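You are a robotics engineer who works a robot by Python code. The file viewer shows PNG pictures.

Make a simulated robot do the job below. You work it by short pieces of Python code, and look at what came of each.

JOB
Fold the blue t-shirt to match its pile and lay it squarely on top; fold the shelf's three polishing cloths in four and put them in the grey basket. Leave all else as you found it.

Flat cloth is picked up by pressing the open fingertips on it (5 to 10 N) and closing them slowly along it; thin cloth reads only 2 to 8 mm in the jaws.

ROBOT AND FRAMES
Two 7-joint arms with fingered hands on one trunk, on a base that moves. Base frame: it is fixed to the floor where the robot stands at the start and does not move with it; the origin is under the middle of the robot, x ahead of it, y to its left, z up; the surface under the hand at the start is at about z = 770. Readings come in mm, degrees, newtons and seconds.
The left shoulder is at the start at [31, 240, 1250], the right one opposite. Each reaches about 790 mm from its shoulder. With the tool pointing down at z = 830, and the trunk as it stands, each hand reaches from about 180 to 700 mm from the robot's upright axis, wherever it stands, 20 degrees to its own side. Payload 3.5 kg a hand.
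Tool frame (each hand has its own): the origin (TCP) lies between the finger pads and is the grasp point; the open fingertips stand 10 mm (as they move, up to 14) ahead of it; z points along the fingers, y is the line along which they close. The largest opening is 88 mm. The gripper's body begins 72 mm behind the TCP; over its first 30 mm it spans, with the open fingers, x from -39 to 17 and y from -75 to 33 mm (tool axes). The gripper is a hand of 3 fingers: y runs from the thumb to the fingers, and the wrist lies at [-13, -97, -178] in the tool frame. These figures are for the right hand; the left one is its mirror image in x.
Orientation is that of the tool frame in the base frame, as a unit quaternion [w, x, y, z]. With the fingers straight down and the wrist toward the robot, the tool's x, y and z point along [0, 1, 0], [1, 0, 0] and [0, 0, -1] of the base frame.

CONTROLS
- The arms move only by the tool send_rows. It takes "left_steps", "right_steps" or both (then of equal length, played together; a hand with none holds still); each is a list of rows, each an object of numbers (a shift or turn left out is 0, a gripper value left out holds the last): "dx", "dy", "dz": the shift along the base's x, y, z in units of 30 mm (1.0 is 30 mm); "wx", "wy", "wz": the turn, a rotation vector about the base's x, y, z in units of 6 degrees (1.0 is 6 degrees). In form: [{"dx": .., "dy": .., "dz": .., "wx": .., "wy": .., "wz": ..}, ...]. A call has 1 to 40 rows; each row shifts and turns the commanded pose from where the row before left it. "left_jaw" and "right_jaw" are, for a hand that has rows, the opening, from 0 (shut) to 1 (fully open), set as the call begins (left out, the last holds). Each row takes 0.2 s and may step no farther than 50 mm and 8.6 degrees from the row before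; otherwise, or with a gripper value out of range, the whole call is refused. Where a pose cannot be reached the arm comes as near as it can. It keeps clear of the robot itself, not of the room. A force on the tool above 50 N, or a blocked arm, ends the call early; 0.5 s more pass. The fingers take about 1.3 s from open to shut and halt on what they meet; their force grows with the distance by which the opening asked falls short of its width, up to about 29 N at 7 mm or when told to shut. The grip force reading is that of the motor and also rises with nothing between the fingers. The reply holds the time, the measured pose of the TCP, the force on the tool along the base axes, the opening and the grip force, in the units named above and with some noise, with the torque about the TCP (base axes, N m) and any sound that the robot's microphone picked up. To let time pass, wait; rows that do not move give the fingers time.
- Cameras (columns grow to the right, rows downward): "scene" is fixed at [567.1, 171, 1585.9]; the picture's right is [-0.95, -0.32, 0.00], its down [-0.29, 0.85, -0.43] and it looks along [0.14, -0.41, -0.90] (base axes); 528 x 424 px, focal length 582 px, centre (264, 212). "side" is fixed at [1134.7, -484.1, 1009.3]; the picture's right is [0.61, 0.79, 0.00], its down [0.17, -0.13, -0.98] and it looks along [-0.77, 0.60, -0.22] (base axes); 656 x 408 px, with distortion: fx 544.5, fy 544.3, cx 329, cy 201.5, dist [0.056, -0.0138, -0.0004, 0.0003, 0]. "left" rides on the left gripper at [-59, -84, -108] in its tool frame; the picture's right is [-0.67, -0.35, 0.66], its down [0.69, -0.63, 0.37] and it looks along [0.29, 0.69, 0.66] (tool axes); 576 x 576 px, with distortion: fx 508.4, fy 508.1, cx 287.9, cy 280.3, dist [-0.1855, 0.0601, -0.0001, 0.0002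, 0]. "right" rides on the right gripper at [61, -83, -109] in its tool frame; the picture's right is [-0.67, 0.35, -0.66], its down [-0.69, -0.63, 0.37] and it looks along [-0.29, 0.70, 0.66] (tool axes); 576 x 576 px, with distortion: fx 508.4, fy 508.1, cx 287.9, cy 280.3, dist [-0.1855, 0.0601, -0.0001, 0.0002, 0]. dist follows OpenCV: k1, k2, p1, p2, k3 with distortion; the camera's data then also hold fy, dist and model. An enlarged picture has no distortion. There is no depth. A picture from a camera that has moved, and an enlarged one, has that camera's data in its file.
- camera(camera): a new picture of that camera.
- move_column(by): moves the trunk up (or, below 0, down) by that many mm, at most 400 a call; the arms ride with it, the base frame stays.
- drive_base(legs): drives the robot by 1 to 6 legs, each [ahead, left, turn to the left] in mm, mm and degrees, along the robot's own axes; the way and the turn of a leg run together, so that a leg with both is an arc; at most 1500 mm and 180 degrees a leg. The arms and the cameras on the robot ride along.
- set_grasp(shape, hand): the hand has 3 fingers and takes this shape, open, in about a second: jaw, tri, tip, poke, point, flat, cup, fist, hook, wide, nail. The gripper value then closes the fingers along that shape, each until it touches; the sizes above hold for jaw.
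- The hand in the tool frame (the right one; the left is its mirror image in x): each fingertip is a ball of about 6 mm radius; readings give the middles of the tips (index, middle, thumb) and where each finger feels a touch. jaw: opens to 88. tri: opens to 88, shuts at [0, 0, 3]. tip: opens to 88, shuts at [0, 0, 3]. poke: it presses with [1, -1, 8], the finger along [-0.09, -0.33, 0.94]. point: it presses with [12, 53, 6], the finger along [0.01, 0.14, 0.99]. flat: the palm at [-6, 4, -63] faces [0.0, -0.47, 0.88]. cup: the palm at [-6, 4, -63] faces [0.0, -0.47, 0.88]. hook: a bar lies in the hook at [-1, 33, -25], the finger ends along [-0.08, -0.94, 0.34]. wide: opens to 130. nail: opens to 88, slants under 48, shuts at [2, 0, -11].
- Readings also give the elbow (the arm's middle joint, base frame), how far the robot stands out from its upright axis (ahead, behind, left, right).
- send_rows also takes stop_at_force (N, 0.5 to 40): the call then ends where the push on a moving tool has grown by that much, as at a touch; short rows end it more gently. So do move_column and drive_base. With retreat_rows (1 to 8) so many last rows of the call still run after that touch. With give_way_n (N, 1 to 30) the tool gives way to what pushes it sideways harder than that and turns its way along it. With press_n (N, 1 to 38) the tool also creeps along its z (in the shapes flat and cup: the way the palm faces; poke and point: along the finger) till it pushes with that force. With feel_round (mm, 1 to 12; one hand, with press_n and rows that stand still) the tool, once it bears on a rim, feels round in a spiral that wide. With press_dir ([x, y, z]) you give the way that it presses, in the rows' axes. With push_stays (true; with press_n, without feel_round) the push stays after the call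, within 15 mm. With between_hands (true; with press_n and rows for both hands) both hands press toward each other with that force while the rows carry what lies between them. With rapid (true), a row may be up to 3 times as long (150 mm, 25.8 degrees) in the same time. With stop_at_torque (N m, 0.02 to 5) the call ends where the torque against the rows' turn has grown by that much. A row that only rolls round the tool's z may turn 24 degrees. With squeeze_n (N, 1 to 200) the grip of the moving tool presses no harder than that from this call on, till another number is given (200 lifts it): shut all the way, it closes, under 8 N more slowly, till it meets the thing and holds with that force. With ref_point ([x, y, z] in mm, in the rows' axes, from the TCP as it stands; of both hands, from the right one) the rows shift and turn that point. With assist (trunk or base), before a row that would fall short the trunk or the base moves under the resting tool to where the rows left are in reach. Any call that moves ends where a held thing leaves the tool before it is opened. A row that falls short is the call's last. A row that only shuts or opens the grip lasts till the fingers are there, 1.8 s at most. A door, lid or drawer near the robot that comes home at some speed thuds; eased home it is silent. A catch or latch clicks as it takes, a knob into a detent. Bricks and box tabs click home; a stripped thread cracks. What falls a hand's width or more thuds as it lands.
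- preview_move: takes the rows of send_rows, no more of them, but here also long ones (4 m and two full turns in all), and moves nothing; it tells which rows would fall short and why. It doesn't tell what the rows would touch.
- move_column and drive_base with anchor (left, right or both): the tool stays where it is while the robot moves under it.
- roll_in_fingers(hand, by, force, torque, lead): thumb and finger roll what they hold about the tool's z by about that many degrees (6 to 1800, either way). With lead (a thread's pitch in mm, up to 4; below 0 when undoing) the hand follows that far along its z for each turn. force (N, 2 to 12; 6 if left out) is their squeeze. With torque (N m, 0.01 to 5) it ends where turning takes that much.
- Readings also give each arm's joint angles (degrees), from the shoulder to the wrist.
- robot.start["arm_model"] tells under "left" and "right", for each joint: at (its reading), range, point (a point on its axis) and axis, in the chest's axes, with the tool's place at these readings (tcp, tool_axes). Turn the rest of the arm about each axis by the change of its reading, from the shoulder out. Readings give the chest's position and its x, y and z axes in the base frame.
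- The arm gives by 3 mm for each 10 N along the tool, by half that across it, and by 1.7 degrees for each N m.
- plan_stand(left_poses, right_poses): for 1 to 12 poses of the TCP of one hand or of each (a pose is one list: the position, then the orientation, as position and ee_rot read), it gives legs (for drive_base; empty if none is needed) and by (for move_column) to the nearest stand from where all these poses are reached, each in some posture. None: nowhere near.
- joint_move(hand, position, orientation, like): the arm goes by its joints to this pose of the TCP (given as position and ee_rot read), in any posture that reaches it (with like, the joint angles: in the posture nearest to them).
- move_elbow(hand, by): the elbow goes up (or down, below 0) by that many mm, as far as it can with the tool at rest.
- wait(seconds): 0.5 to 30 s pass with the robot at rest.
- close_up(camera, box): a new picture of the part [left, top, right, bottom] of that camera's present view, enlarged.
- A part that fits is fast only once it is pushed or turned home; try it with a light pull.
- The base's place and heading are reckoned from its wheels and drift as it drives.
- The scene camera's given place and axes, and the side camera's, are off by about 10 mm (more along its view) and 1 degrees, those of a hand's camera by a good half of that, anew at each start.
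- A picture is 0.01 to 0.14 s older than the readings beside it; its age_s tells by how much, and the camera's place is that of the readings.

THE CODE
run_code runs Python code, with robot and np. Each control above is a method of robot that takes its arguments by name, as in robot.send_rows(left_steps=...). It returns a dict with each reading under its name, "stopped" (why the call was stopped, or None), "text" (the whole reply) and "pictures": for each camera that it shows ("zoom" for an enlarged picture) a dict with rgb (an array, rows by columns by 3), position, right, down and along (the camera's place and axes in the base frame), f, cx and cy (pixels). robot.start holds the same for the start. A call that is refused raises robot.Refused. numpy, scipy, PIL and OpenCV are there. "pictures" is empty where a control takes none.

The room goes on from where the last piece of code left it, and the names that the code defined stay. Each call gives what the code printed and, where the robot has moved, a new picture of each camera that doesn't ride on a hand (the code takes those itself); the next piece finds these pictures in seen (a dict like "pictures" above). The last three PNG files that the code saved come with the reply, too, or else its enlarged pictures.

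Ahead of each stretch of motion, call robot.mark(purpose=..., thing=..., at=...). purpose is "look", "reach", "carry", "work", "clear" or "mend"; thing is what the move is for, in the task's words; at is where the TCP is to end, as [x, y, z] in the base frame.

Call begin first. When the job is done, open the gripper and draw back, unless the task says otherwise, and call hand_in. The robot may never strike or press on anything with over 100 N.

Request:
begin()

```text
The code runs in /workdir/runs/start0.
time: 0.0
left_position: [454.9, 105.6, 965.6]
left_ee_rot: [-0.001, 0.707, 0.707, -0.001]
left_wrist_force: [0.0, 0.0, 0.0]
left_torque: [0.0, 0.0, 0.0]
left_grip_width: 87.6
left_finger_force: 0.1
left_shape: jaw
left_fingertips: [[-5.2, 48.8, 2.0], [8.9, 50.3, 3.3], [0.5, -50.7, 1.0]]
left_joint angles: [20.2, -6.4, -12.8, 115.4, 27.6, -120.0, 54.4]
left_elbow: [139.0, 192.0, 972.0]
right_position: [489.7, -240.6, 947.8]
right_ee_rot: [-0.001, 0.707, 0.707, 0.001]
right_wrist_force: [0.0, 0.0, 0.0]
right_torque: [0.0, 0.0, 0.0]
right_grip_width: 87.5
right_finger_force: 0.1
right_shape: jaw
right_fingertips: [[5.2, 49.1, 1.9], [-9.1, 50.4, 2.6], [-0.8, -49.6, 1.3]]
right_joint angles: [20.3, 11.0, 1.0, 111.0, 43.5, -110.5, 44.0]
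right_elbow: [149.0, -290.0, 976.0]
trunk travel left (down, up): [-325.0, 129.0]
robot x, y, heading: [-2.0, -3.2, -0.1]
stands out: [550.0, 230.0, 300.0, 340.0]
chest position: [-13.8, -0.6, 1250.3]
chest axes: [[0.9989, 0.0, -0.0477], [0.0, 1.0, 0.0005], [0.0477, -0.0005, 0.9989]]
at 0 s; pictures: scene, side
```

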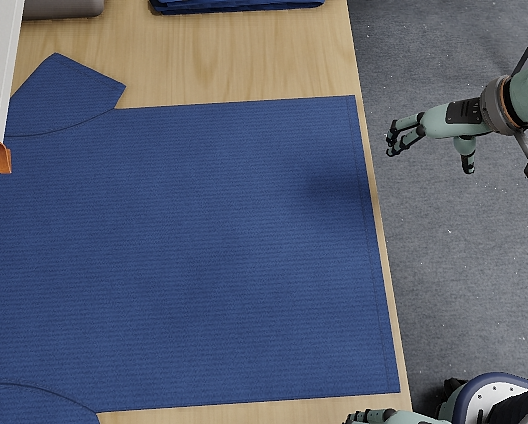

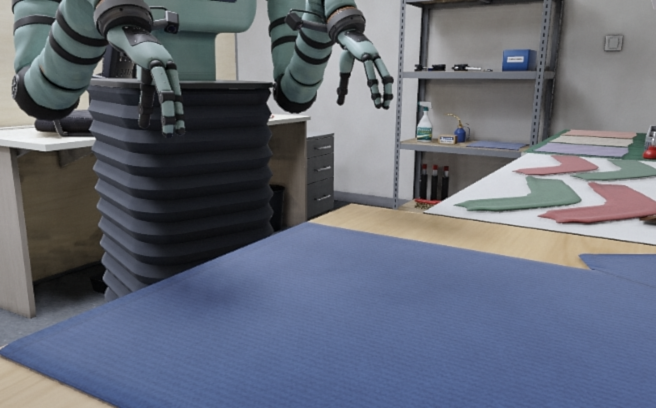

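```python
import numpy as np, cv2
from PIL import Image
print(robot.start.keys())
for k,v in robot.start['pictures'].items():
    print(k,{a:b for a,b in v.items() if a!='rgb'})
print(robot.start['arm_model'])
L=robot.camera(camera='left'); R=robot.camera(camera='right')
print(L.keys())
for n,r in (('left',L),('right',R)):
    p=r['pictures'][n]
    print({a:b for a,b in p.items() if a!='rgb'})
    Image.fromarray(p['rgb']).save(n+'.png')
```

```text
dict_keys(['stopped', 'text', 'time', 'left_position', 'left_ee_rot', 'left_wrist_force', 'left_torque', 'left_grip_width', 'left_finger_force', 'left_shape', 'left_fingertips', 'left_joint angles', 'left_elbow', 'right_position', 'right_ee_rot', 'right_wrist_force', 'right_torque', 'right_grip_width', 'right_finger_force', 'right_shape', 'right_fingertips', 'right_joint angles', 'right_elbow', 'trunk travel left (down, up)', 'robot x, y, heading', 'stands out', 'chest position', 'chest axes', 'pictures', 'arm_model'])
scene {'position': array([ 567.1,  171. , 1585.9]), 'right': array([-0.9459, -0.3246,  0.    ]), 'down': array([-0.2933,  0.8548, -0.4282]), 'along': array([ 0.139 , -0.405 , -0.9037]), 'f': 582.5, 'cx': 264.0, 'cy': 212.0, 'age_s': 0.104}
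right {'position': array([ 407.1, -179.6, 1056.6]), 'right': array([ 0.3497, -0.6706,  0.6542]), 'down': array([-0.6288, -0.6857, -0.3668]), 'along': array([ 0.6946, -0.2831, -0.6614]), 'f': 508.4, 'cx': 287.9, 'cy': 280.3, 'fy': 508.1, 'dist': array([-1.855e-01,  6.010e-02, -1.000e-04,  2.000e-04,  0.000e+00]), 'model': 'radial', 'age_s': 0.085}
left {'position': array([ 371.6,   47. , 1073.1]), 'right': array([-0.3495, -0.67  , -0.655 ]), 'down': array([-0.6315,  0.6848, -0.3637]), 'along': array([ 0.6922,  0.2866, -0.6624]), 'f': 508.4, 'cx': 287.9, 'cy': 280.3, 'fy': 508.1, 'dist': array([-1.855e-01,  6.010e-02, -1.000e-04,  2.000e-04,  0.000e+00]), 'model': 'radial', 'age_s': 0.086}
side {'position': array([1134.7, -484.1, 1009.3]), 'right': array([0.6142, 0.7892, 0.    ]), 'down': array([ 0.1717, -0.1336, -0.9761]), 'along': array([-0.7703,  0.5995, -0.2175]), 'f': 544.5, 'cx': 329.0, 'cy': 201.5, 'fy': 544.3, 'dist': array([ 0.056 , -0.0138, -0.0004,  0.0003,  0.    ]), 'model': 'radial', 'age_s': 0.094}
{'left': {'at': [20.23, -6.37, -12.76, 115.38, 27.61, -119.97, 54.45], 'range': [[-66.0, 170.0], [-23.0, 147.0], [-147.0, 147.0], [2.0, 144.0], [-164.0, 164.0], [-164.0, 164.0], [-172.0, 172.0]], 'point': [[37.6, 173.6, 1.0], [44.5, 240.7, 2.2], [73.3, 229.1, -82.7], [166.0, 192.9, -270.7], [245.8, 164.4, -225.8], [374.5, 119.3, -87.2], [409.7, 119.3, -129.5]], 'axis': [[0.0005, -0.9555, -0.295], [0.9377, -0.1021, 0.3322], [-0.3188, 0.1281, 0.9391], [-0.3422, -0.9396, 0.012], [-0.662, 0.232, -0.7127], [-0.8612, -0.5039, -0.0658], [-0.6396, 0.0001, 0.7687]], 'slides': [False, False, False, False, False, False, False], 'tcp': [479.9, 106.6, -260.2], 'tool_axes': [[-0.0005, 1.0, -0.0006], [0.9988, 0.0005, 0.0482], [0.0482, -0.0006, -0.9988]]}, 'right': {'at': [20.26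, 11.01, 0.97, 110.96, 43.46, -110.46, 43.98], 'range': [[-66.0, 170.0], [-23.0, 147.0], [-147.0, 147.0], [2.0, 144.0], [-164.0, 164.0], [-164.0, 164.0], [-172.0, 172.0]], 'point': [[37.6, -172.4, 1.2], [44.5, -239.4, 2.4], [75.7, -255.1, -80.9], [175.7, -289.1, -265.6], [263.6, -279.9, -228.1], [409.8, -252.2, -103.0], [445.0, -252.3, -145.2]], 'axis': [[-0.0006, -0.9552, 0.296], [-0.9375, -0.1025, -0.3325], [0.346, -0.1733, -0.9221], [0.021, -0.9811, 0.1923], [0.7522, 0.1422, 0.6434], [0.7817, -0.6236, 0.0013], [0.6409, -0.0003, -0.7677]], 'slides': [False, False, False, False, False, False, False], 'tcp': [515.4, -239.6, -275.8], 'tool_axes': [[0.0006, 1.0, 0.0002], [0.9988, -0.0006, 0.0498], [0.0498, 0.0001, -0.9988]]}}
dict_keys(['stopped', 'text', 'taken', 'pictures'])
{'position': array([ 371.6,   47. , 1073.1]), 'right': array([-0.3495, -0.67  , -0.655 ]), 'down': array([-0.6315,  0.6848, -0.3637]), 'along': array([ 0.6922,  0.2866, -0.6624]), 'f': 508.4, 'cx': 287.9, 'cy': 280.3, 'fy': 508.1, 'dist': array([-1.855e-01,  6.010e-02, -1.000e-04,  2.000e-04,  0.000e+00]), 'model': 'radial', 'age_s': 0.086}
{'position': array([ 407.1, -179.6, 1056.6]), 'right': array([ 0.3497, -0.6706,  0.6542]), 'down': array([-0.6288, -0.6857, -0.3668]), 'along': array([ 0.6946, -0.2831, -0.6614]), 'f': 508.4, 'cx': 287.9, 'cy': 280.3, 'fy': 508.1, 'dist': array([-1.855e-01,  6.010e-02, -1.000e-04,  2.000e-04,  0.000e+00]), 'model': 'radial', 'age_s': 0.085}
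at 0 s; pictures: left.png, right.png
```

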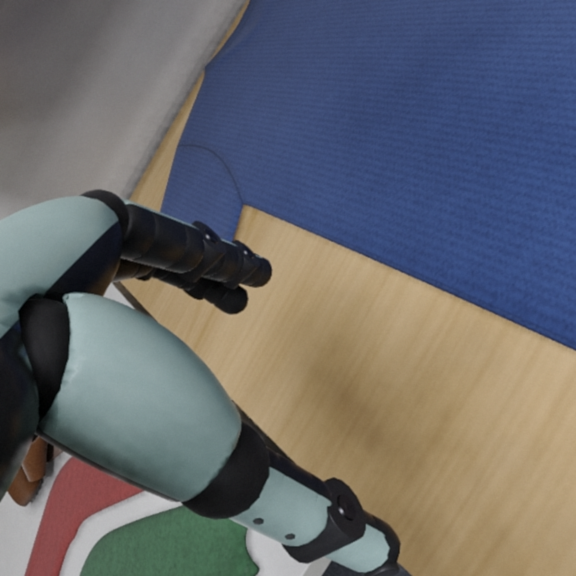

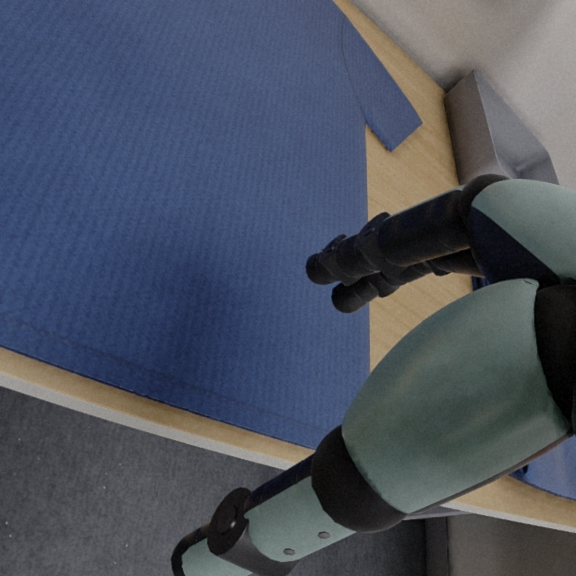

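```python
import numpy as np, cv2
from PIL import Image, ImageDraw
def K(p): return np.array([[p['f'],0,p['cx']],[0,p.get('fy',p['f']),p['cy']],[0,0,1.]])
def Rm(p): return np.array([p['right'],p['down'],p['along']],float)
def proj(p,X):
    X=np.atleast_2d(np.array(X,float)); c=(X-np.array(p['position']))@Rm(p).T
    x=c[:,0]/c[:,2]; y=c[:,1]/c[:,2]
    bad=c[:,2]<=1
    d=p.get('dist')
    if d is not None:
        r2=x*x+y*y; bad|=r2>1.2
        k=1+d[0]*r2+d[1]*r2*r2+d[4]*r2**3
        x,y=x*k+2*d[2]*x*y+d[3]*(r2+2*x*x), y*k+d[2]*(r2+2*y*y)+2*d[3]*x*y
    o=np.stack([x*p['f']+p['cx'],y*p.get('fy',p['f'])+p['cy']],1); o[bad]=-1e4
    return o
def ray(p,u,v):
    d=p.get('dist')
    if d is None: x,y=(u-p['cx'])/p['f'],(v-p['cy'])/p.get('fy',p['f'])
    else: x,y=cv2.undistortPointsIter(np.array([[[u,v]]],float),K(p),np.array(d),None,None,(3,50,1e-9))[0,0]
    r=np.array([x,y,1])@Rm(p); return r/np.linalg.norm(r)
def unp(p,u,v,z=770):
    r=ray(p,u,v); o=np.array(p['position'],float); return o+r*(z-o[2])/r[2]
def tri(obs):
    A=np.zeros((3,3));b=np.zeros(3)
    for p,u,v in obs:
        r=ray(p,u,v);M=np.eye(3)-np.outer(r,r);A+=M;b+=M@np.array(p['position'])
    X=np.linalg.solve(A,b)
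    return X,[float(np.linalg.norm(np.cross(X-p['position'],ray(p,u,v)))) for p,u,v in obs]
def ortho(p,xr,yr,z=770,s=1.0,grid=100):
    # up = +x, left=+y
    xs=np.arange(xr[1],xr[0],-s); ys=np.arange(yr[1],yr[0],-s)
    Y,X=np.meshgrid(ys,xs)
    uv=proj(p,np.stack([X.ravel(),Y.ravel(),np.full(X.size,z)],1)).reshape(X.shape+(2,)).astype(np.float32)
    im=cv2.remap(np.ascontiguousarray(p['rgb']),uv[...,0],uv[...,1],cv2.INTER_CUBIC)
    if grid:
        ov=im.copy()
        for x in np.arange(np.ceil(xr[0]/grid)*grid,xr[1],grid):
            r=int(round((xr[1]-x)/s)); cv2.line(ov,(0,r),(im.shape[1],r),(255,255,0),1)
        for y in np.arange(np.ceil(yr[0]/grid)*grid,yr[1],grid):
            c=int(round((yr[1]-y)/s)); cv2.line(ov,(c,0),(c,im.shape[0]),(255,255,0),1)
        im=cv2.addWeighted(ov,.35,im,.65,0)
        for x in np.arange(np.ceil(xr[0]/grid)*grid,xr[1],grid):
            r=int(round((xr[1]-x)/s)); cv2.putText(im,str(int(x)),(2,r-2),0,.4,(255,0,0),1)
        for y in np.arange(np.ceil(yr[0]/grid)*grid,yr[1],grid):
            c=int(round((yr[1]-y)/s)); cv2.putText(im,str(int(y)),(c+2,12),0,.4,(255,0,0),1)
    return im
def save(im,n): Image.fromarray(im).save(n)
P0=robot.start['pictures']
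ims=[ortho(P0[c],(200,1400),(-1100,900),s=2) for c in ('scene','side','left','right')]
save(np.vstack([np.hstack(ims[:2]),np.hstack(ims[2:])]),'o.png')
z=robot.close_up(camera='side',box=[400,90,656,260])['pictures']['zoom']; save(z['rgb'],'z1.png'); print(z['rgb'].shape)
z=robot.close_up(camera='scene',box=[0,0,352,200])['pictures']['zoom']; save(z['rgb'],'z2.png')
```

```text
(412, 656, 3)
at 0 s; pictures: o.png, z1.png, z2.png
```

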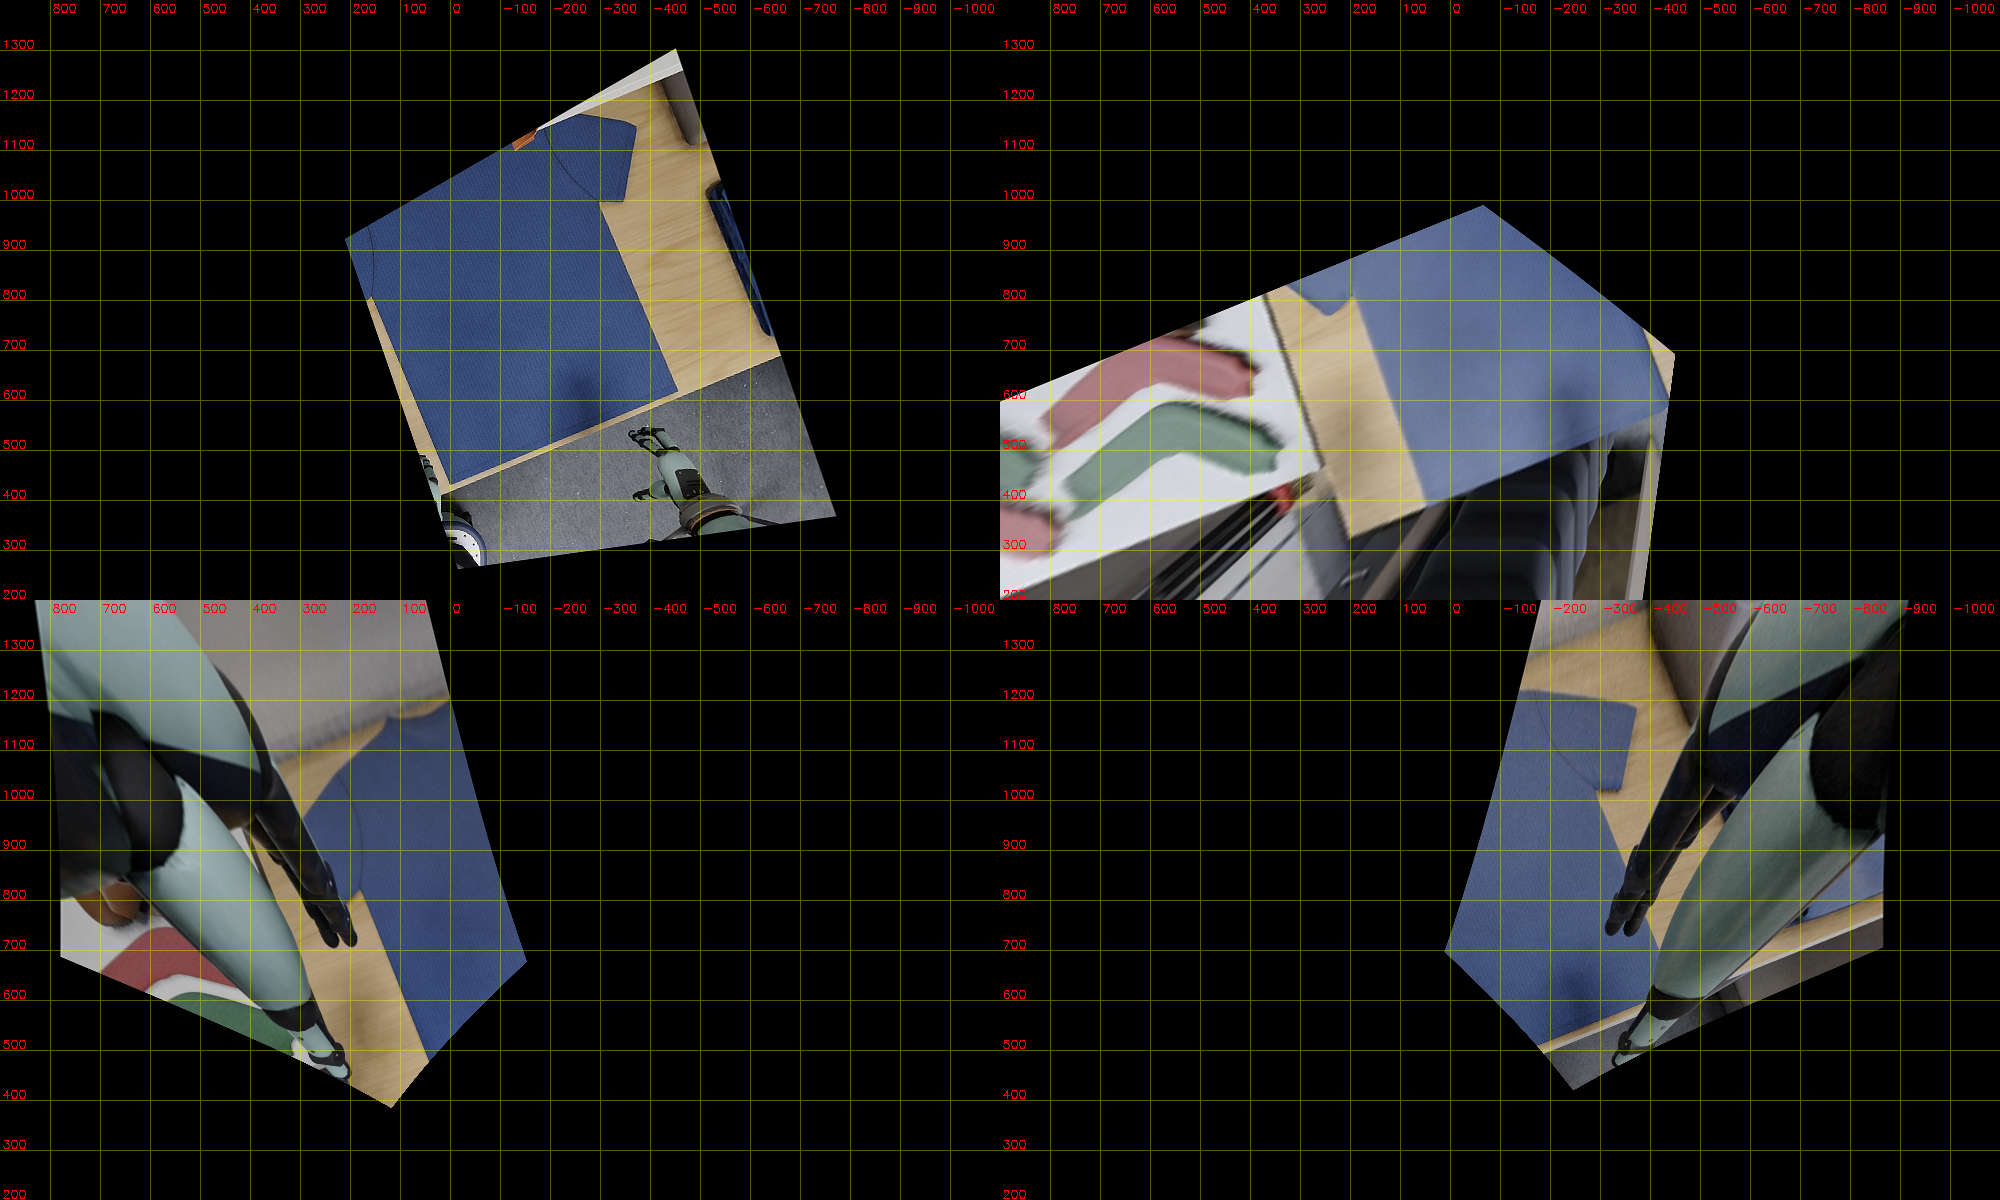

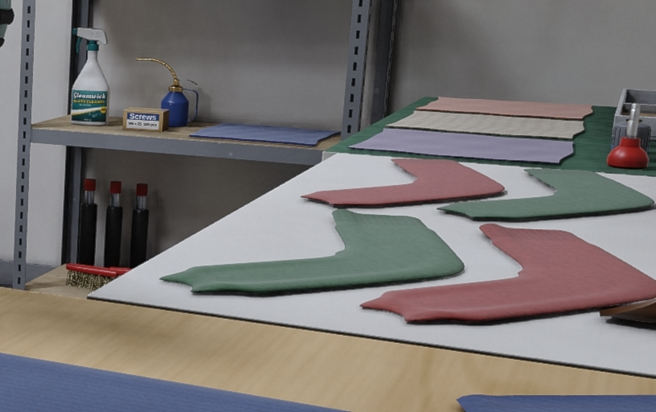

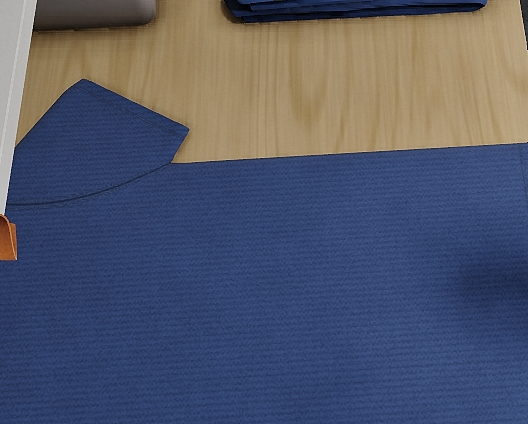

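```python
def zoom(c,box):
    return robot.close_up(camera=c,box=box)['pictures']['zoom']
a=zoom('scene',[0,100,100,200]); b=zoom('scene',[0,0,130,100]);c=zoom('scene',[140,0,340,60])
print(a['rgb'].shape,b['rgb'].shape,c['rgb'].shape)
def tile(ims,cols=2):
    h=max(i.shape[0] for i in ims); w=max(i.shape[1] for i in ims)
    rows=(len(ims)+cols-1)//cols; o=np.zeros((h*rows,w*cols,3),np.uint8)
    for k,i in enumerate(ims): o[k//cols*h:k//cols*h+i.shape[0],k%cols*w:k%cols*w+i.shape[1]]=i
    return o
save(tile([a['rgb'],b['rgb'],c['rgb']],3),'z1.png')
zs=[zoom('side',bx) for bx in ([390,0,560,106],[440,110,550,178],[530,110,656,188],[380,90,500,240])]
save(tile([z['rgb'] for z in zs]),'z2.png')
zs=[zoom('right',bx) for bx in ([376,0,576,200],[456,420,576,540])]+[zoom('left',[0,0,288,288]),zoom('left',[0,376,200,576])]
save(tile([z['rgb'] for z in zs]),'z3.png')
```

```text
(424, 528, 3) (424, 528, 3) (424, 528, 3)
at 0 s; pictures: z1.png, z2.png, z3.png
```

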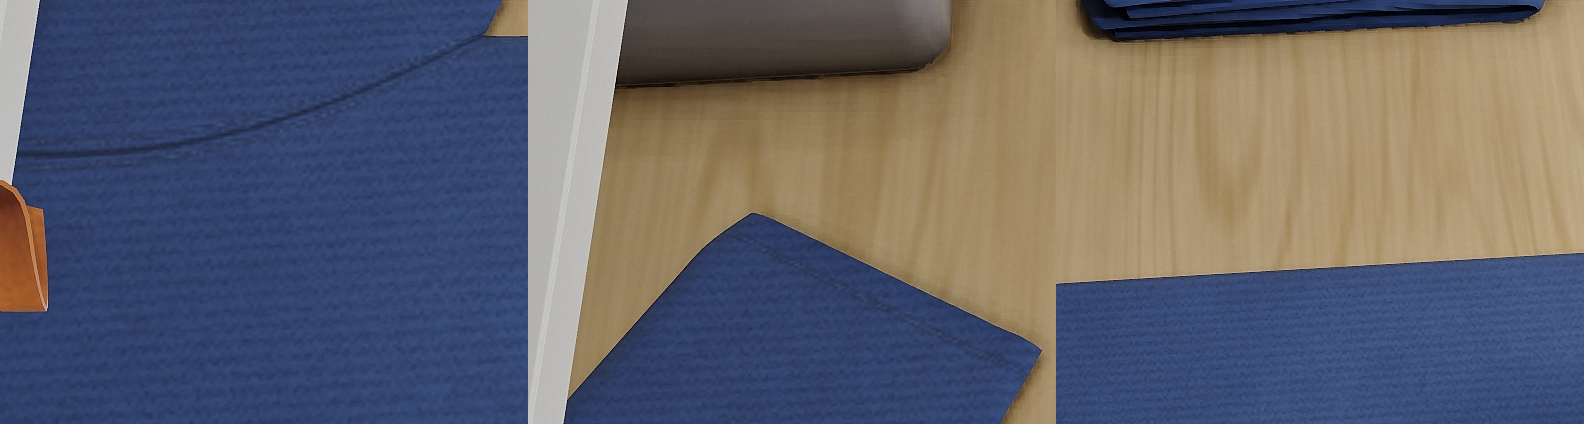

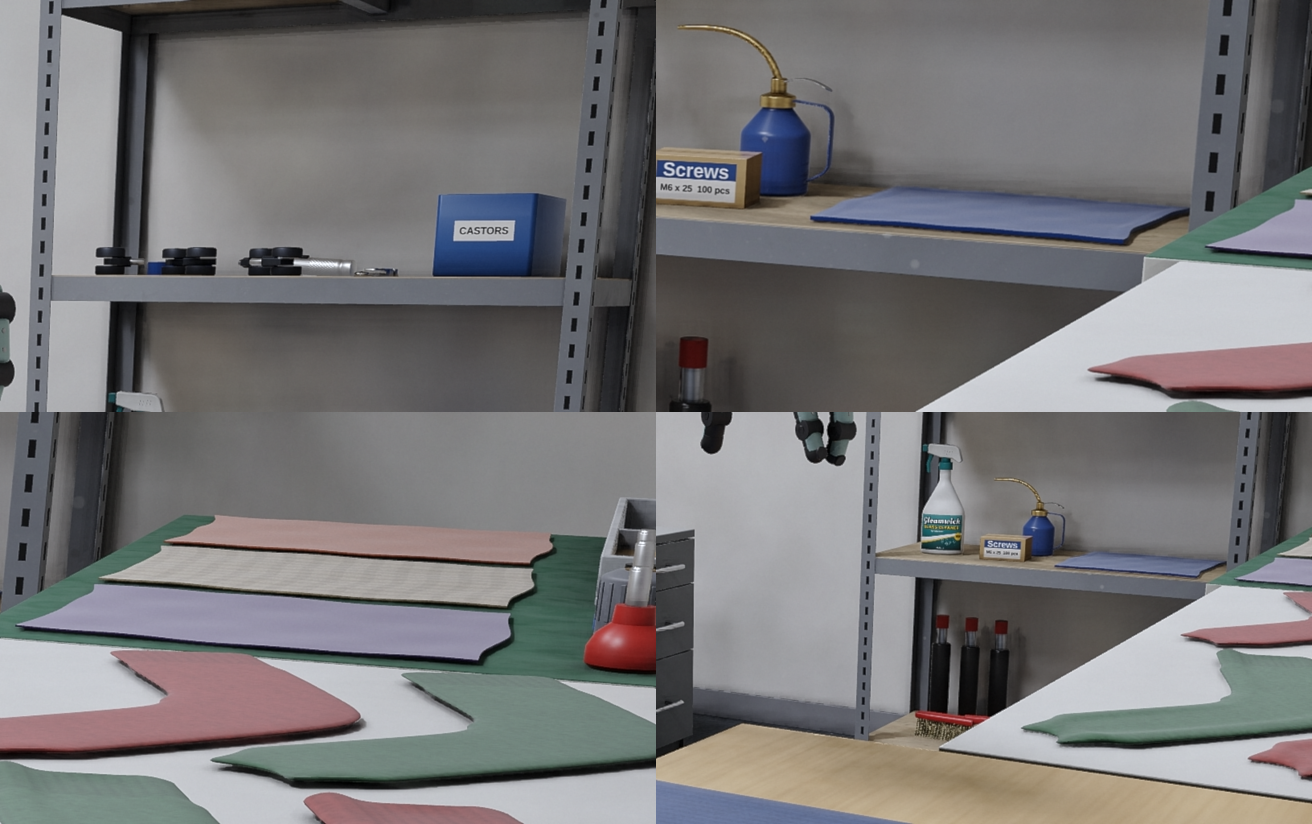

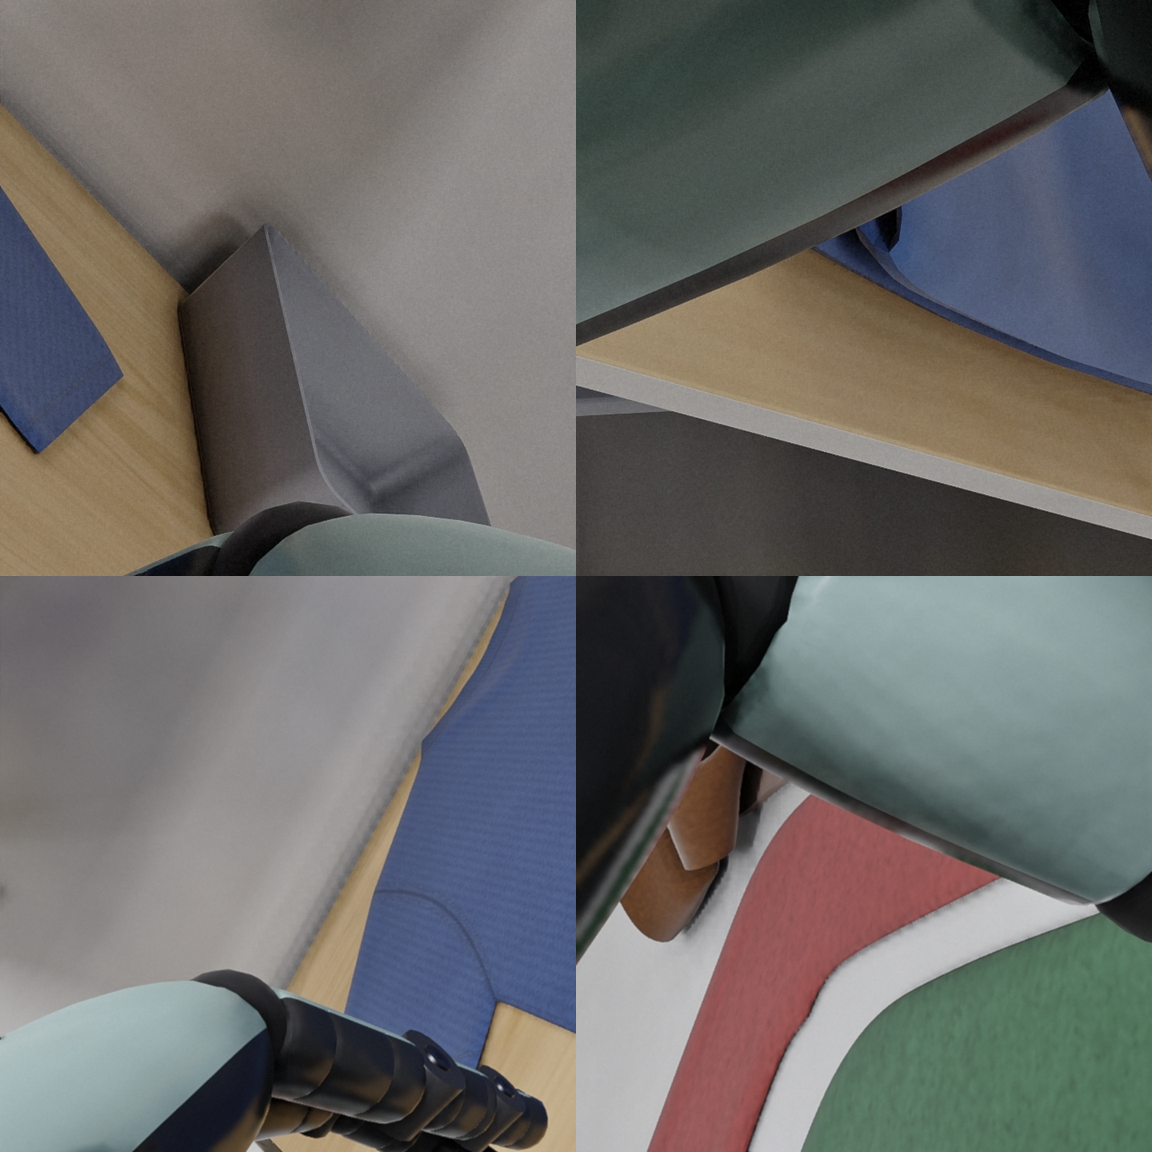

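```python
S=P0['scene']
for n,uv in dict(hemL=(400,391.5),hemR=(354.5,95.5),pitL=(97,412.5),pitR=(116,108.5),slR1=(126,86),slR2=(56,52.5),edge1=(346.5,0),edge2=(411,408),pile1=(153,14),pile2=(322,7),bask=(100,17)).items():
    print(n,unp(S,*uv).round(0))
e1=unp(S,346.5,0);e2=unp(S,411,408); d=e2-e1; print(np.degrees(np.arctan2(d[1],d[0]))-90)
zs=[zoom('side',bx) for bx in ([0,0,330,205],[0,130,330,335])]
save(tile([z['rgb'] for z in zs]),'z2.png')
from scipy.spatial.transform import Rotation as Rot
def q2R(q): return Rot.from_quat([q[1],q[2],q[3],q[0]])
def R2q(R): q=R.as_quat(); return [float(q[3]),float(q[0]),float(q[1]),float(q[2])]
DOWN=q2R([0,.70711,.70711,0])
for x in (600,700,750,800,850,900,950):
  for pitch in (0,30,50):
    R=Rot.from_euler('y',-pitch,degrees=True)*DOWN
    r=robot.plan_stand(left_poses=[[x,150,780]+R2q(R)],right_poses=[[x,-150,780]+R2q(R)])
    print(x,pitch,r['text'][:200].replace('\n',' | '))
```

```text
hemL [431.  -0. 770.]
hemR [ 618. -454.  770.]
pitL [807. 157. 770.]
pitR [ 992. -297.  770.]
slR1 [ 996. -345.  770.]
slR2 [1145. -372.  770.]
edge1 [ 689. -660.  770.]
edge2 [413.  16. 770.]
pile1 [1018. -511.  770.]
pile2 [ 728. -629.  770.]
bask [1107. -473.  770.]
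22.234548241778043
600 0 legs: [] | by: -200.0
600 30 legs: [] | by: -100.0
600 50 legs: [] | by: -200.0
700 0 legs: [] | by: -300.0
700 30 legs: [] | by: -200.0
700 50 legs: [] | by: -200.0
750 0 legs: [[75.0, 0.0, 0.0]] | by: -300.0
750 30 legs: [] | by: -300.0
750 50 legs: [] | by: -300.0
800 0 legs: [[150.0, 0.0, 0.0]] | by: -200.0
800 30 legs: [[75.0, 0.0, 0.0]] | by: -300.0
800 50 legs: [] | by: -300.0
850 0 legs: [[150.0, 0.0, 0.0]] | by: -300.0
850 30 legs: [[75.0, 0.0, 0.0]] | by: -300.0
850 50 legs: [[75.0, 0.0, 0.0]] | by: -300.0
900 0 legs: [[300.0, -150.0, 0.0]] | by: -200.0
900 30 legs: [[150.0, 0.0, 0.0]] | by: -300.0
900 50 legs: [[150.0, 0.0, 0.0]] | by: -300.0
950 0 legs: [[375.0, -150.0, 0.0]] | by: -200.0
950 30 legs: [[225.0, -150.0, 0.0]] | by: -300.0
950 50 legs: [[150.0, 0.0, 0.0]] | by: -300.0
at 0 s; pictures: scene, side, z2.png
```

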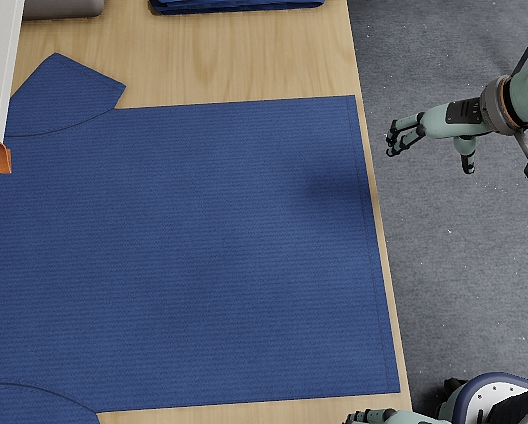

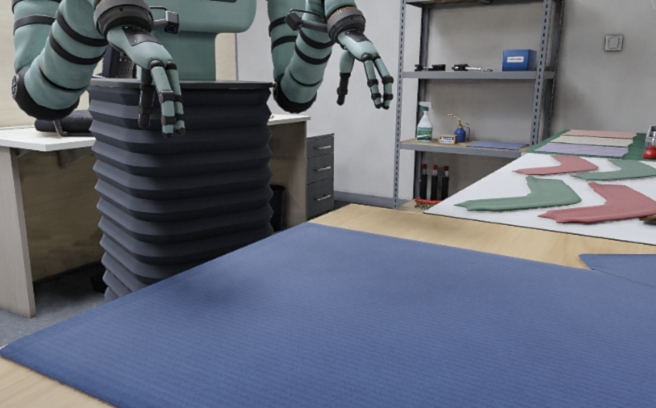

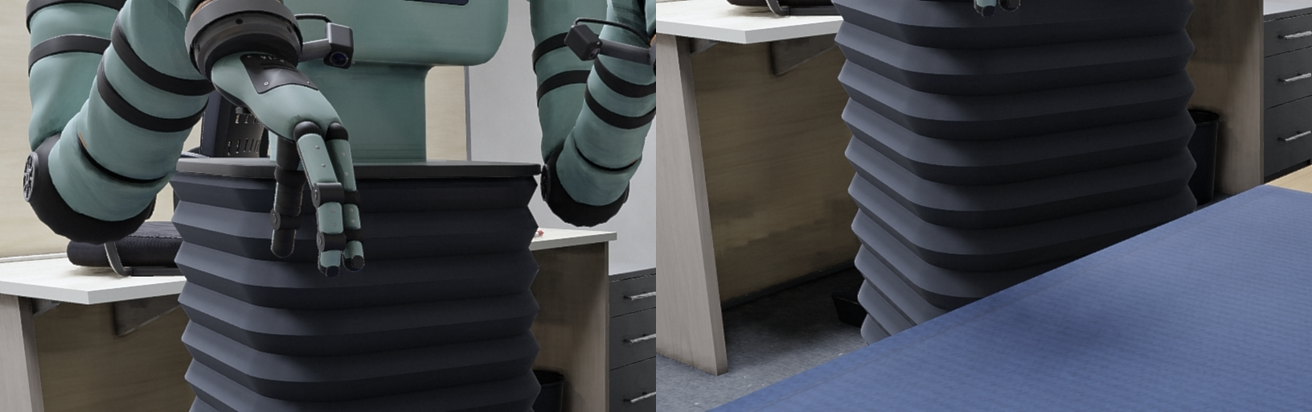

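```python
TH=np.radians(22.2)
Uv=np.array([np.cos(TH),np.sin(TH),0]); Vv=np.array([-np.sin(TH),np.cos(TH),0]); Zv=np.array([0,0,1.])
RT=Rot.from_euler('z',TH)
def W(u,v,z=0): return u*Uv+v*Vv+z*Zv
def T(p): p=np.asarray(p,float); return RT.inv().apply(p)
def unt(p,a,b,z=770): return T(unp(p,a,b,z))
def orthoT(p,ur,vr,z=770,s=1.0,grid=100):
    q=dict(p)
    for k in ('position','right','down','along'): q[k]=T(p[k])
    return ortho(q,ur,vr,z,s,grid)
zr=zoom('right',[200,376,576,576]); 
im=np.clip((zr['rgb']/255.)**0.6*255,0,255).astype(np.uint8); save(im,'z1.png')
Rr=P0['right']
print(proj(Rr,P0['side']['position']))
for uv in [(425,520),(425,570),(447,520),(447,570),(410,517),(460,513)]:
    print(uv,[unt(Rr,*uv,z=z).round(0) for z in (0,400,700)])
save(np.hstack([orthoT(P0[c],(300,1250),(-1300,200),s=1.6) for c in ('scene','right')]),'o.png')
for n,uv in dict(hemL=(400,391.5),hemR=(354.5,95.5),pitL=(97,412.5),pitR=(116,108.5),slR1=(126,86),slR2=(56,52.5),edge1=(346.5,0),edge2=(411,408),pile1=(153,14),pile2=(322,7),bask=(100,17)).items():
    print(n,unt(S,*uv).round(0))
Lf=P0['left']
for n,uv in dict(pitL=(243,204),shL=(179,146),neckL=(205,69),wall=(128,198),wall2=(244,0)).items(): print(n,unt(Lf,*uv).round(0))
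for n,uv in dict(pitR=(366,124),slR1=(389,151),slR2=(422,124),shR=(343,14),wall=(376+0,36),wall2=(440,98)).items(): print(n,unt(Rr,*uv).round(0))
```

```text
[[605.50009644 108.59252833]]
(425, 520) [array([  528., -1826.,     0.]), array([  445., -1256.,   400.]), array([ 383., -828.,  700.])]
(425, 570) [array([  368., -1818.,     0.]), array([  346., -1251.,   400.]), array([ 329., -826.,  700.])]
(447, 520) [array([  541., -1960.,     0.]), array([  453., -1339.,   400.]), array([ 387., -874.,  700.])]
(447, 570) [array([  373., -1946.,     0.]), array([  349., -1331.,   400.]), array([ 331., -869.,  700.])]
(410, 517) [array([  529., -1743.,     0.]), array([  446., -1204.,   400.]), array([ 383., -800.,  700.])]
(460, 513) [array([  574., -2049.,     0.]), array([  474., -1394.,   400.]), array([ 398., -904.,  700.])]
hemL [ 399. -163.  770.]
hemR [ 400. -653.  770.]
pitL [ 807. -159.  770.]
pitR [ 807. -650.  770.]
slR1 [ 792. -696.  770.]
slR2 [ 920. -777.  770.]
edge1 [ 388. -872.  770.]
edge2 [ 388. -141.  770.]
pile1 [ 749. -858.  770.]
pile2 [ 436. -857.  770.]
bask [ 847. -856.  770.]
pitL [ 831. -144.  770.]
shL [1056. -187.  770.]
neckL [1121. -320.  770.]
wall [1128.  -84.  770.]
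wall2 [1135. -457.  770.]
pitR [ 834. -655.  770.]
slR1 [ 817. -700.  770.]
slR2 [ 951. -791.  770.]
shR [1063. -612.  770.]
wall [1091. -690.  770.]
wall2 [1090. -867.  770.]
at 0 s; pictures: z1.png, o.png
```

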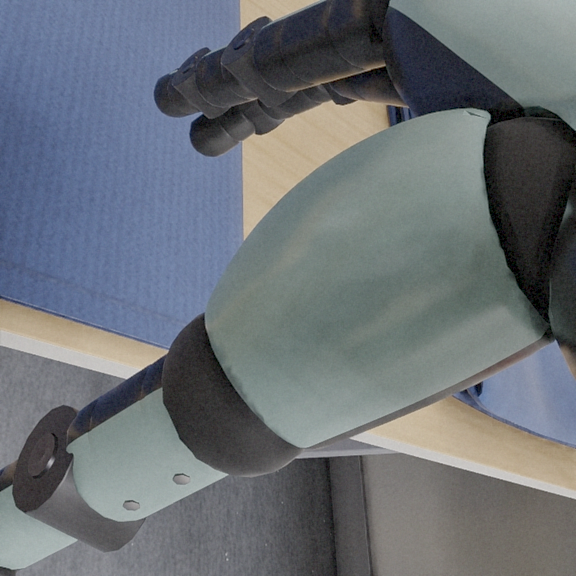

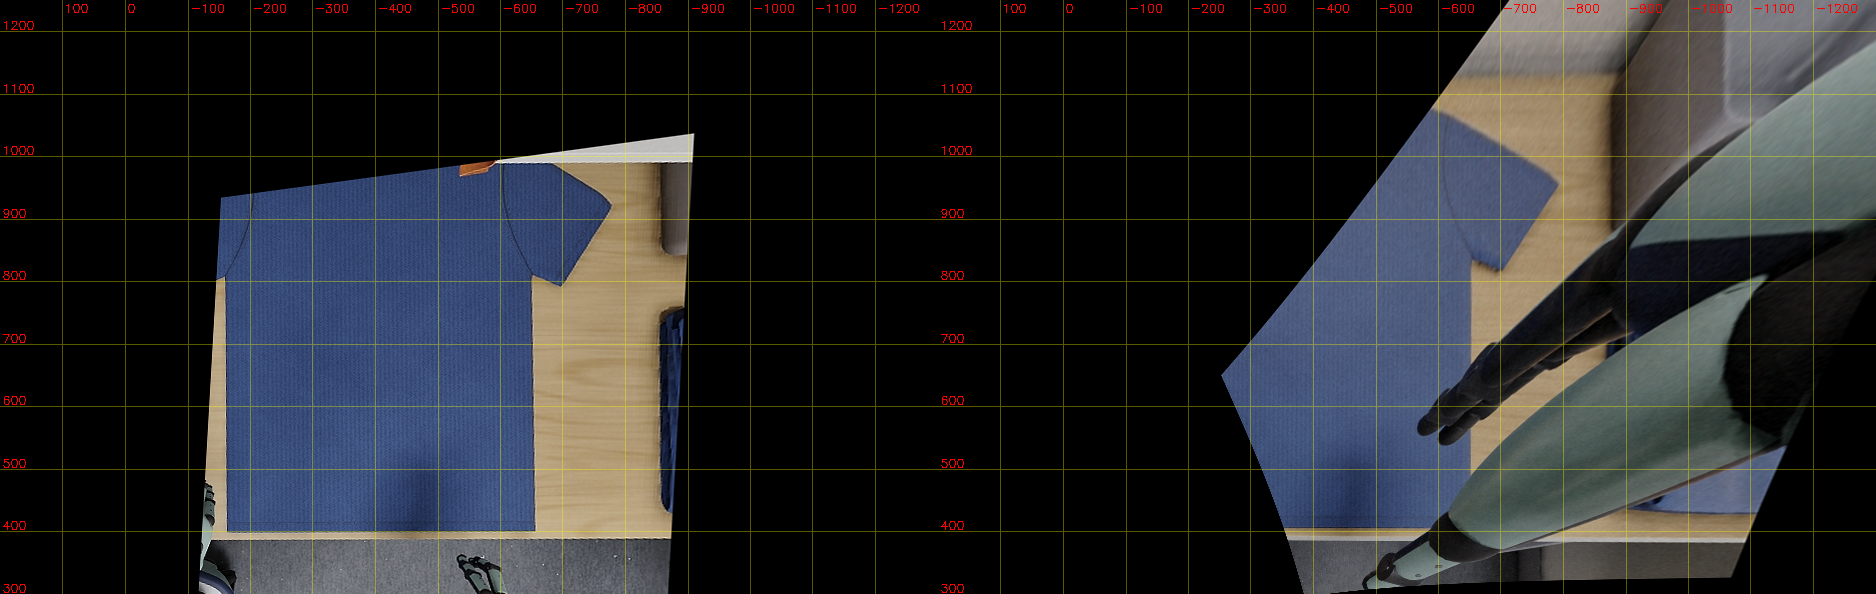

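```python
from scipy.spatial.transform import Slerp
ST=dict(robot.start)
def upd(r,quiet=False):
    global ST
    ST.update({k:v for k,v in r.items() if k!='pictures'})
    if not quiet: show(r)
    return r
def tpose(h,r=None):
    r=r or ST
    return T(r[h+'_position']), RT.inv()*q2R(r[h+'_ee_rot'])
def show(r=None):
    r=r or ST
    print('t',r.get('time'),'stopped:',r.get('stopped'))
    for h in ('left','right'):
        p,R=tpose(h,r); e=(R*DOWN.inv()).as_euler('ZYX',degrees=True)
        print(' ',h,'p',p.round(1),'ypr',e.round(1),'F',T(r[h+'_wrist_force']).round(1),'w',r[h+'_grip_width'],'gf',r[h+'_finger_force'],'elb',T(r[h+'_elbow']).round(0),'q',r[h+'_joint angles'])
    b=r['robot x, y, heading']; print('  base',T([b[0],b[1],0])[:2].round(0),round(b[2]-22.2,1),'chest',T(r['chest position']).round(0),'bow',round(np.degrees(np.arcsin(-r['chest axes'][0][2])),1),'trav',r['trunk travel left (down, up)'],'out',r['stands out'])
    known=('time','left_','right_','trunk travel','robot x','stands out','chest')
    ex=[l for l in r['text'].split('\n') if not l.startswith(known)]
    if ex: print('  >>',' | '.join(ex))
def drive_to(u,v,hd=0,**kw):
    b=ST['robot x, y, heading']; d=W(u,v)[:2]-np.array(b[:2]); a=np.radians(b[2]); turn=22.2+hd-b[2]
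    loc=np.array([np.cos(a)*d[0]+np.sin(a)*d[1],-np.sin(a)*d[0]+np.cos(a)*d[1]])
    t=np.radians(turn)
    if abs(t)>1e-3:
        M=np.array([[np.sin(t),-(1-np.cos(t))],[1-np.cos(t),np.sin(t)]])/t; loc=np.linalg.solve(M,loc)
    return upd(robot.drive_base(legs=[[float(loc[0]),float(loc[1]),float(turn)]],**kw))
robot.mark(purpose='reach',thing='blue t-shirt',at=list(W(620,-645,948)))
r=drive_to(130,-406)
print(r['text'])
for n in ('left','right'):
    p=robot.camera(camera=n)['pictures'][n]; globals()['c_'+n]=p
save(tile([c_left['rgb'],c_right['rgb']]),'h.png')
```

```text
t 3.0 stopped: None
  left p [ 587.7 -289.   965.4] ypr [0.6 0.2 0.1] F [-0.5 -0.3 -0.6] w 87.6 gf 0.0 elb [ 271. -204.  972.] q [20.3, -6.4, -12.8, 115.3, 27.6, -120.0, 54.5]
  right p [ 625.7 -634.4  947.3] ypr [0.5 0.1 0.2] F [-0.9  1.3  1.3] w 87.6 gf 0.0 elb [ 285. -686.  977.] q [20.3, 11.0, 1.0, 110.9, 43.5, -110.6, 44.0]
  base [ 134. -397.] 0.4 chest [ 120. -400. 1250.] bow 2.8 trav [-325.0, 129.0] out [550.0, 260.0, 300.0, 350.0]
time: 3.0
left_position: [653.3, -45.5, 965.4]
left_ee_rot: [-0.002, 0.553, 0.833, -0.001]
left_wrist_force: [-0.3, -0.5, -0.6]
left_torque: [0.02, -0.16, 0.01]
left_grip_width: 87.6
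left_finger_force: 0.0
left_shape: jaw
left_fingertips: [[-5.2, 48.8, 2.0], [8.9, 50.3, 3.3], [0.5, -50.7, 1.0]]
left_joint angles: [20.3, -6.4, -12.8, 115.3, 27.6, -120.0, 54.5]
left_elbow: [328.0, -87.0, 972.0]
right_position: [819.0, -351.0, 947.3]
right_ee_rot: [-0.002, 0.554, 0.832, 0.0]
right_wrist_force: [-1.3, 0.9, 1.3]
right_torque: [-0.16, 0.03, -0.11]
right_grip_width: 87.6
right_finger_force: 0.0
right_shape: jaw
right_fingertips: [[5.2, 49.1, 1.9], [-9.1, 50.4, 2.6], [-0.8, -49.6, 1.3]]
right_joint angles: [20.3, 11.0, 1.0, 110.9, 43.5, -110.6, 44.0]
right_elbow: [523.0, -527.0, 977.0]
trunk travel left (down, up): [-325.0, 129.0]
robot x, y, heading: [274.2, -317.4, 22.6]
stands out: [550.0, 260.0, 300.0, 350.0]
chest position: [262.1, -324.6, 1250.2]
chest axes: [[0.9212, 0.3861, -0.0484], [-0.3864, 0.9223, 0.0016], [0.0452, 0.0173, 0.9988]]
at 3 s; pictures: scene, side, h.png
```

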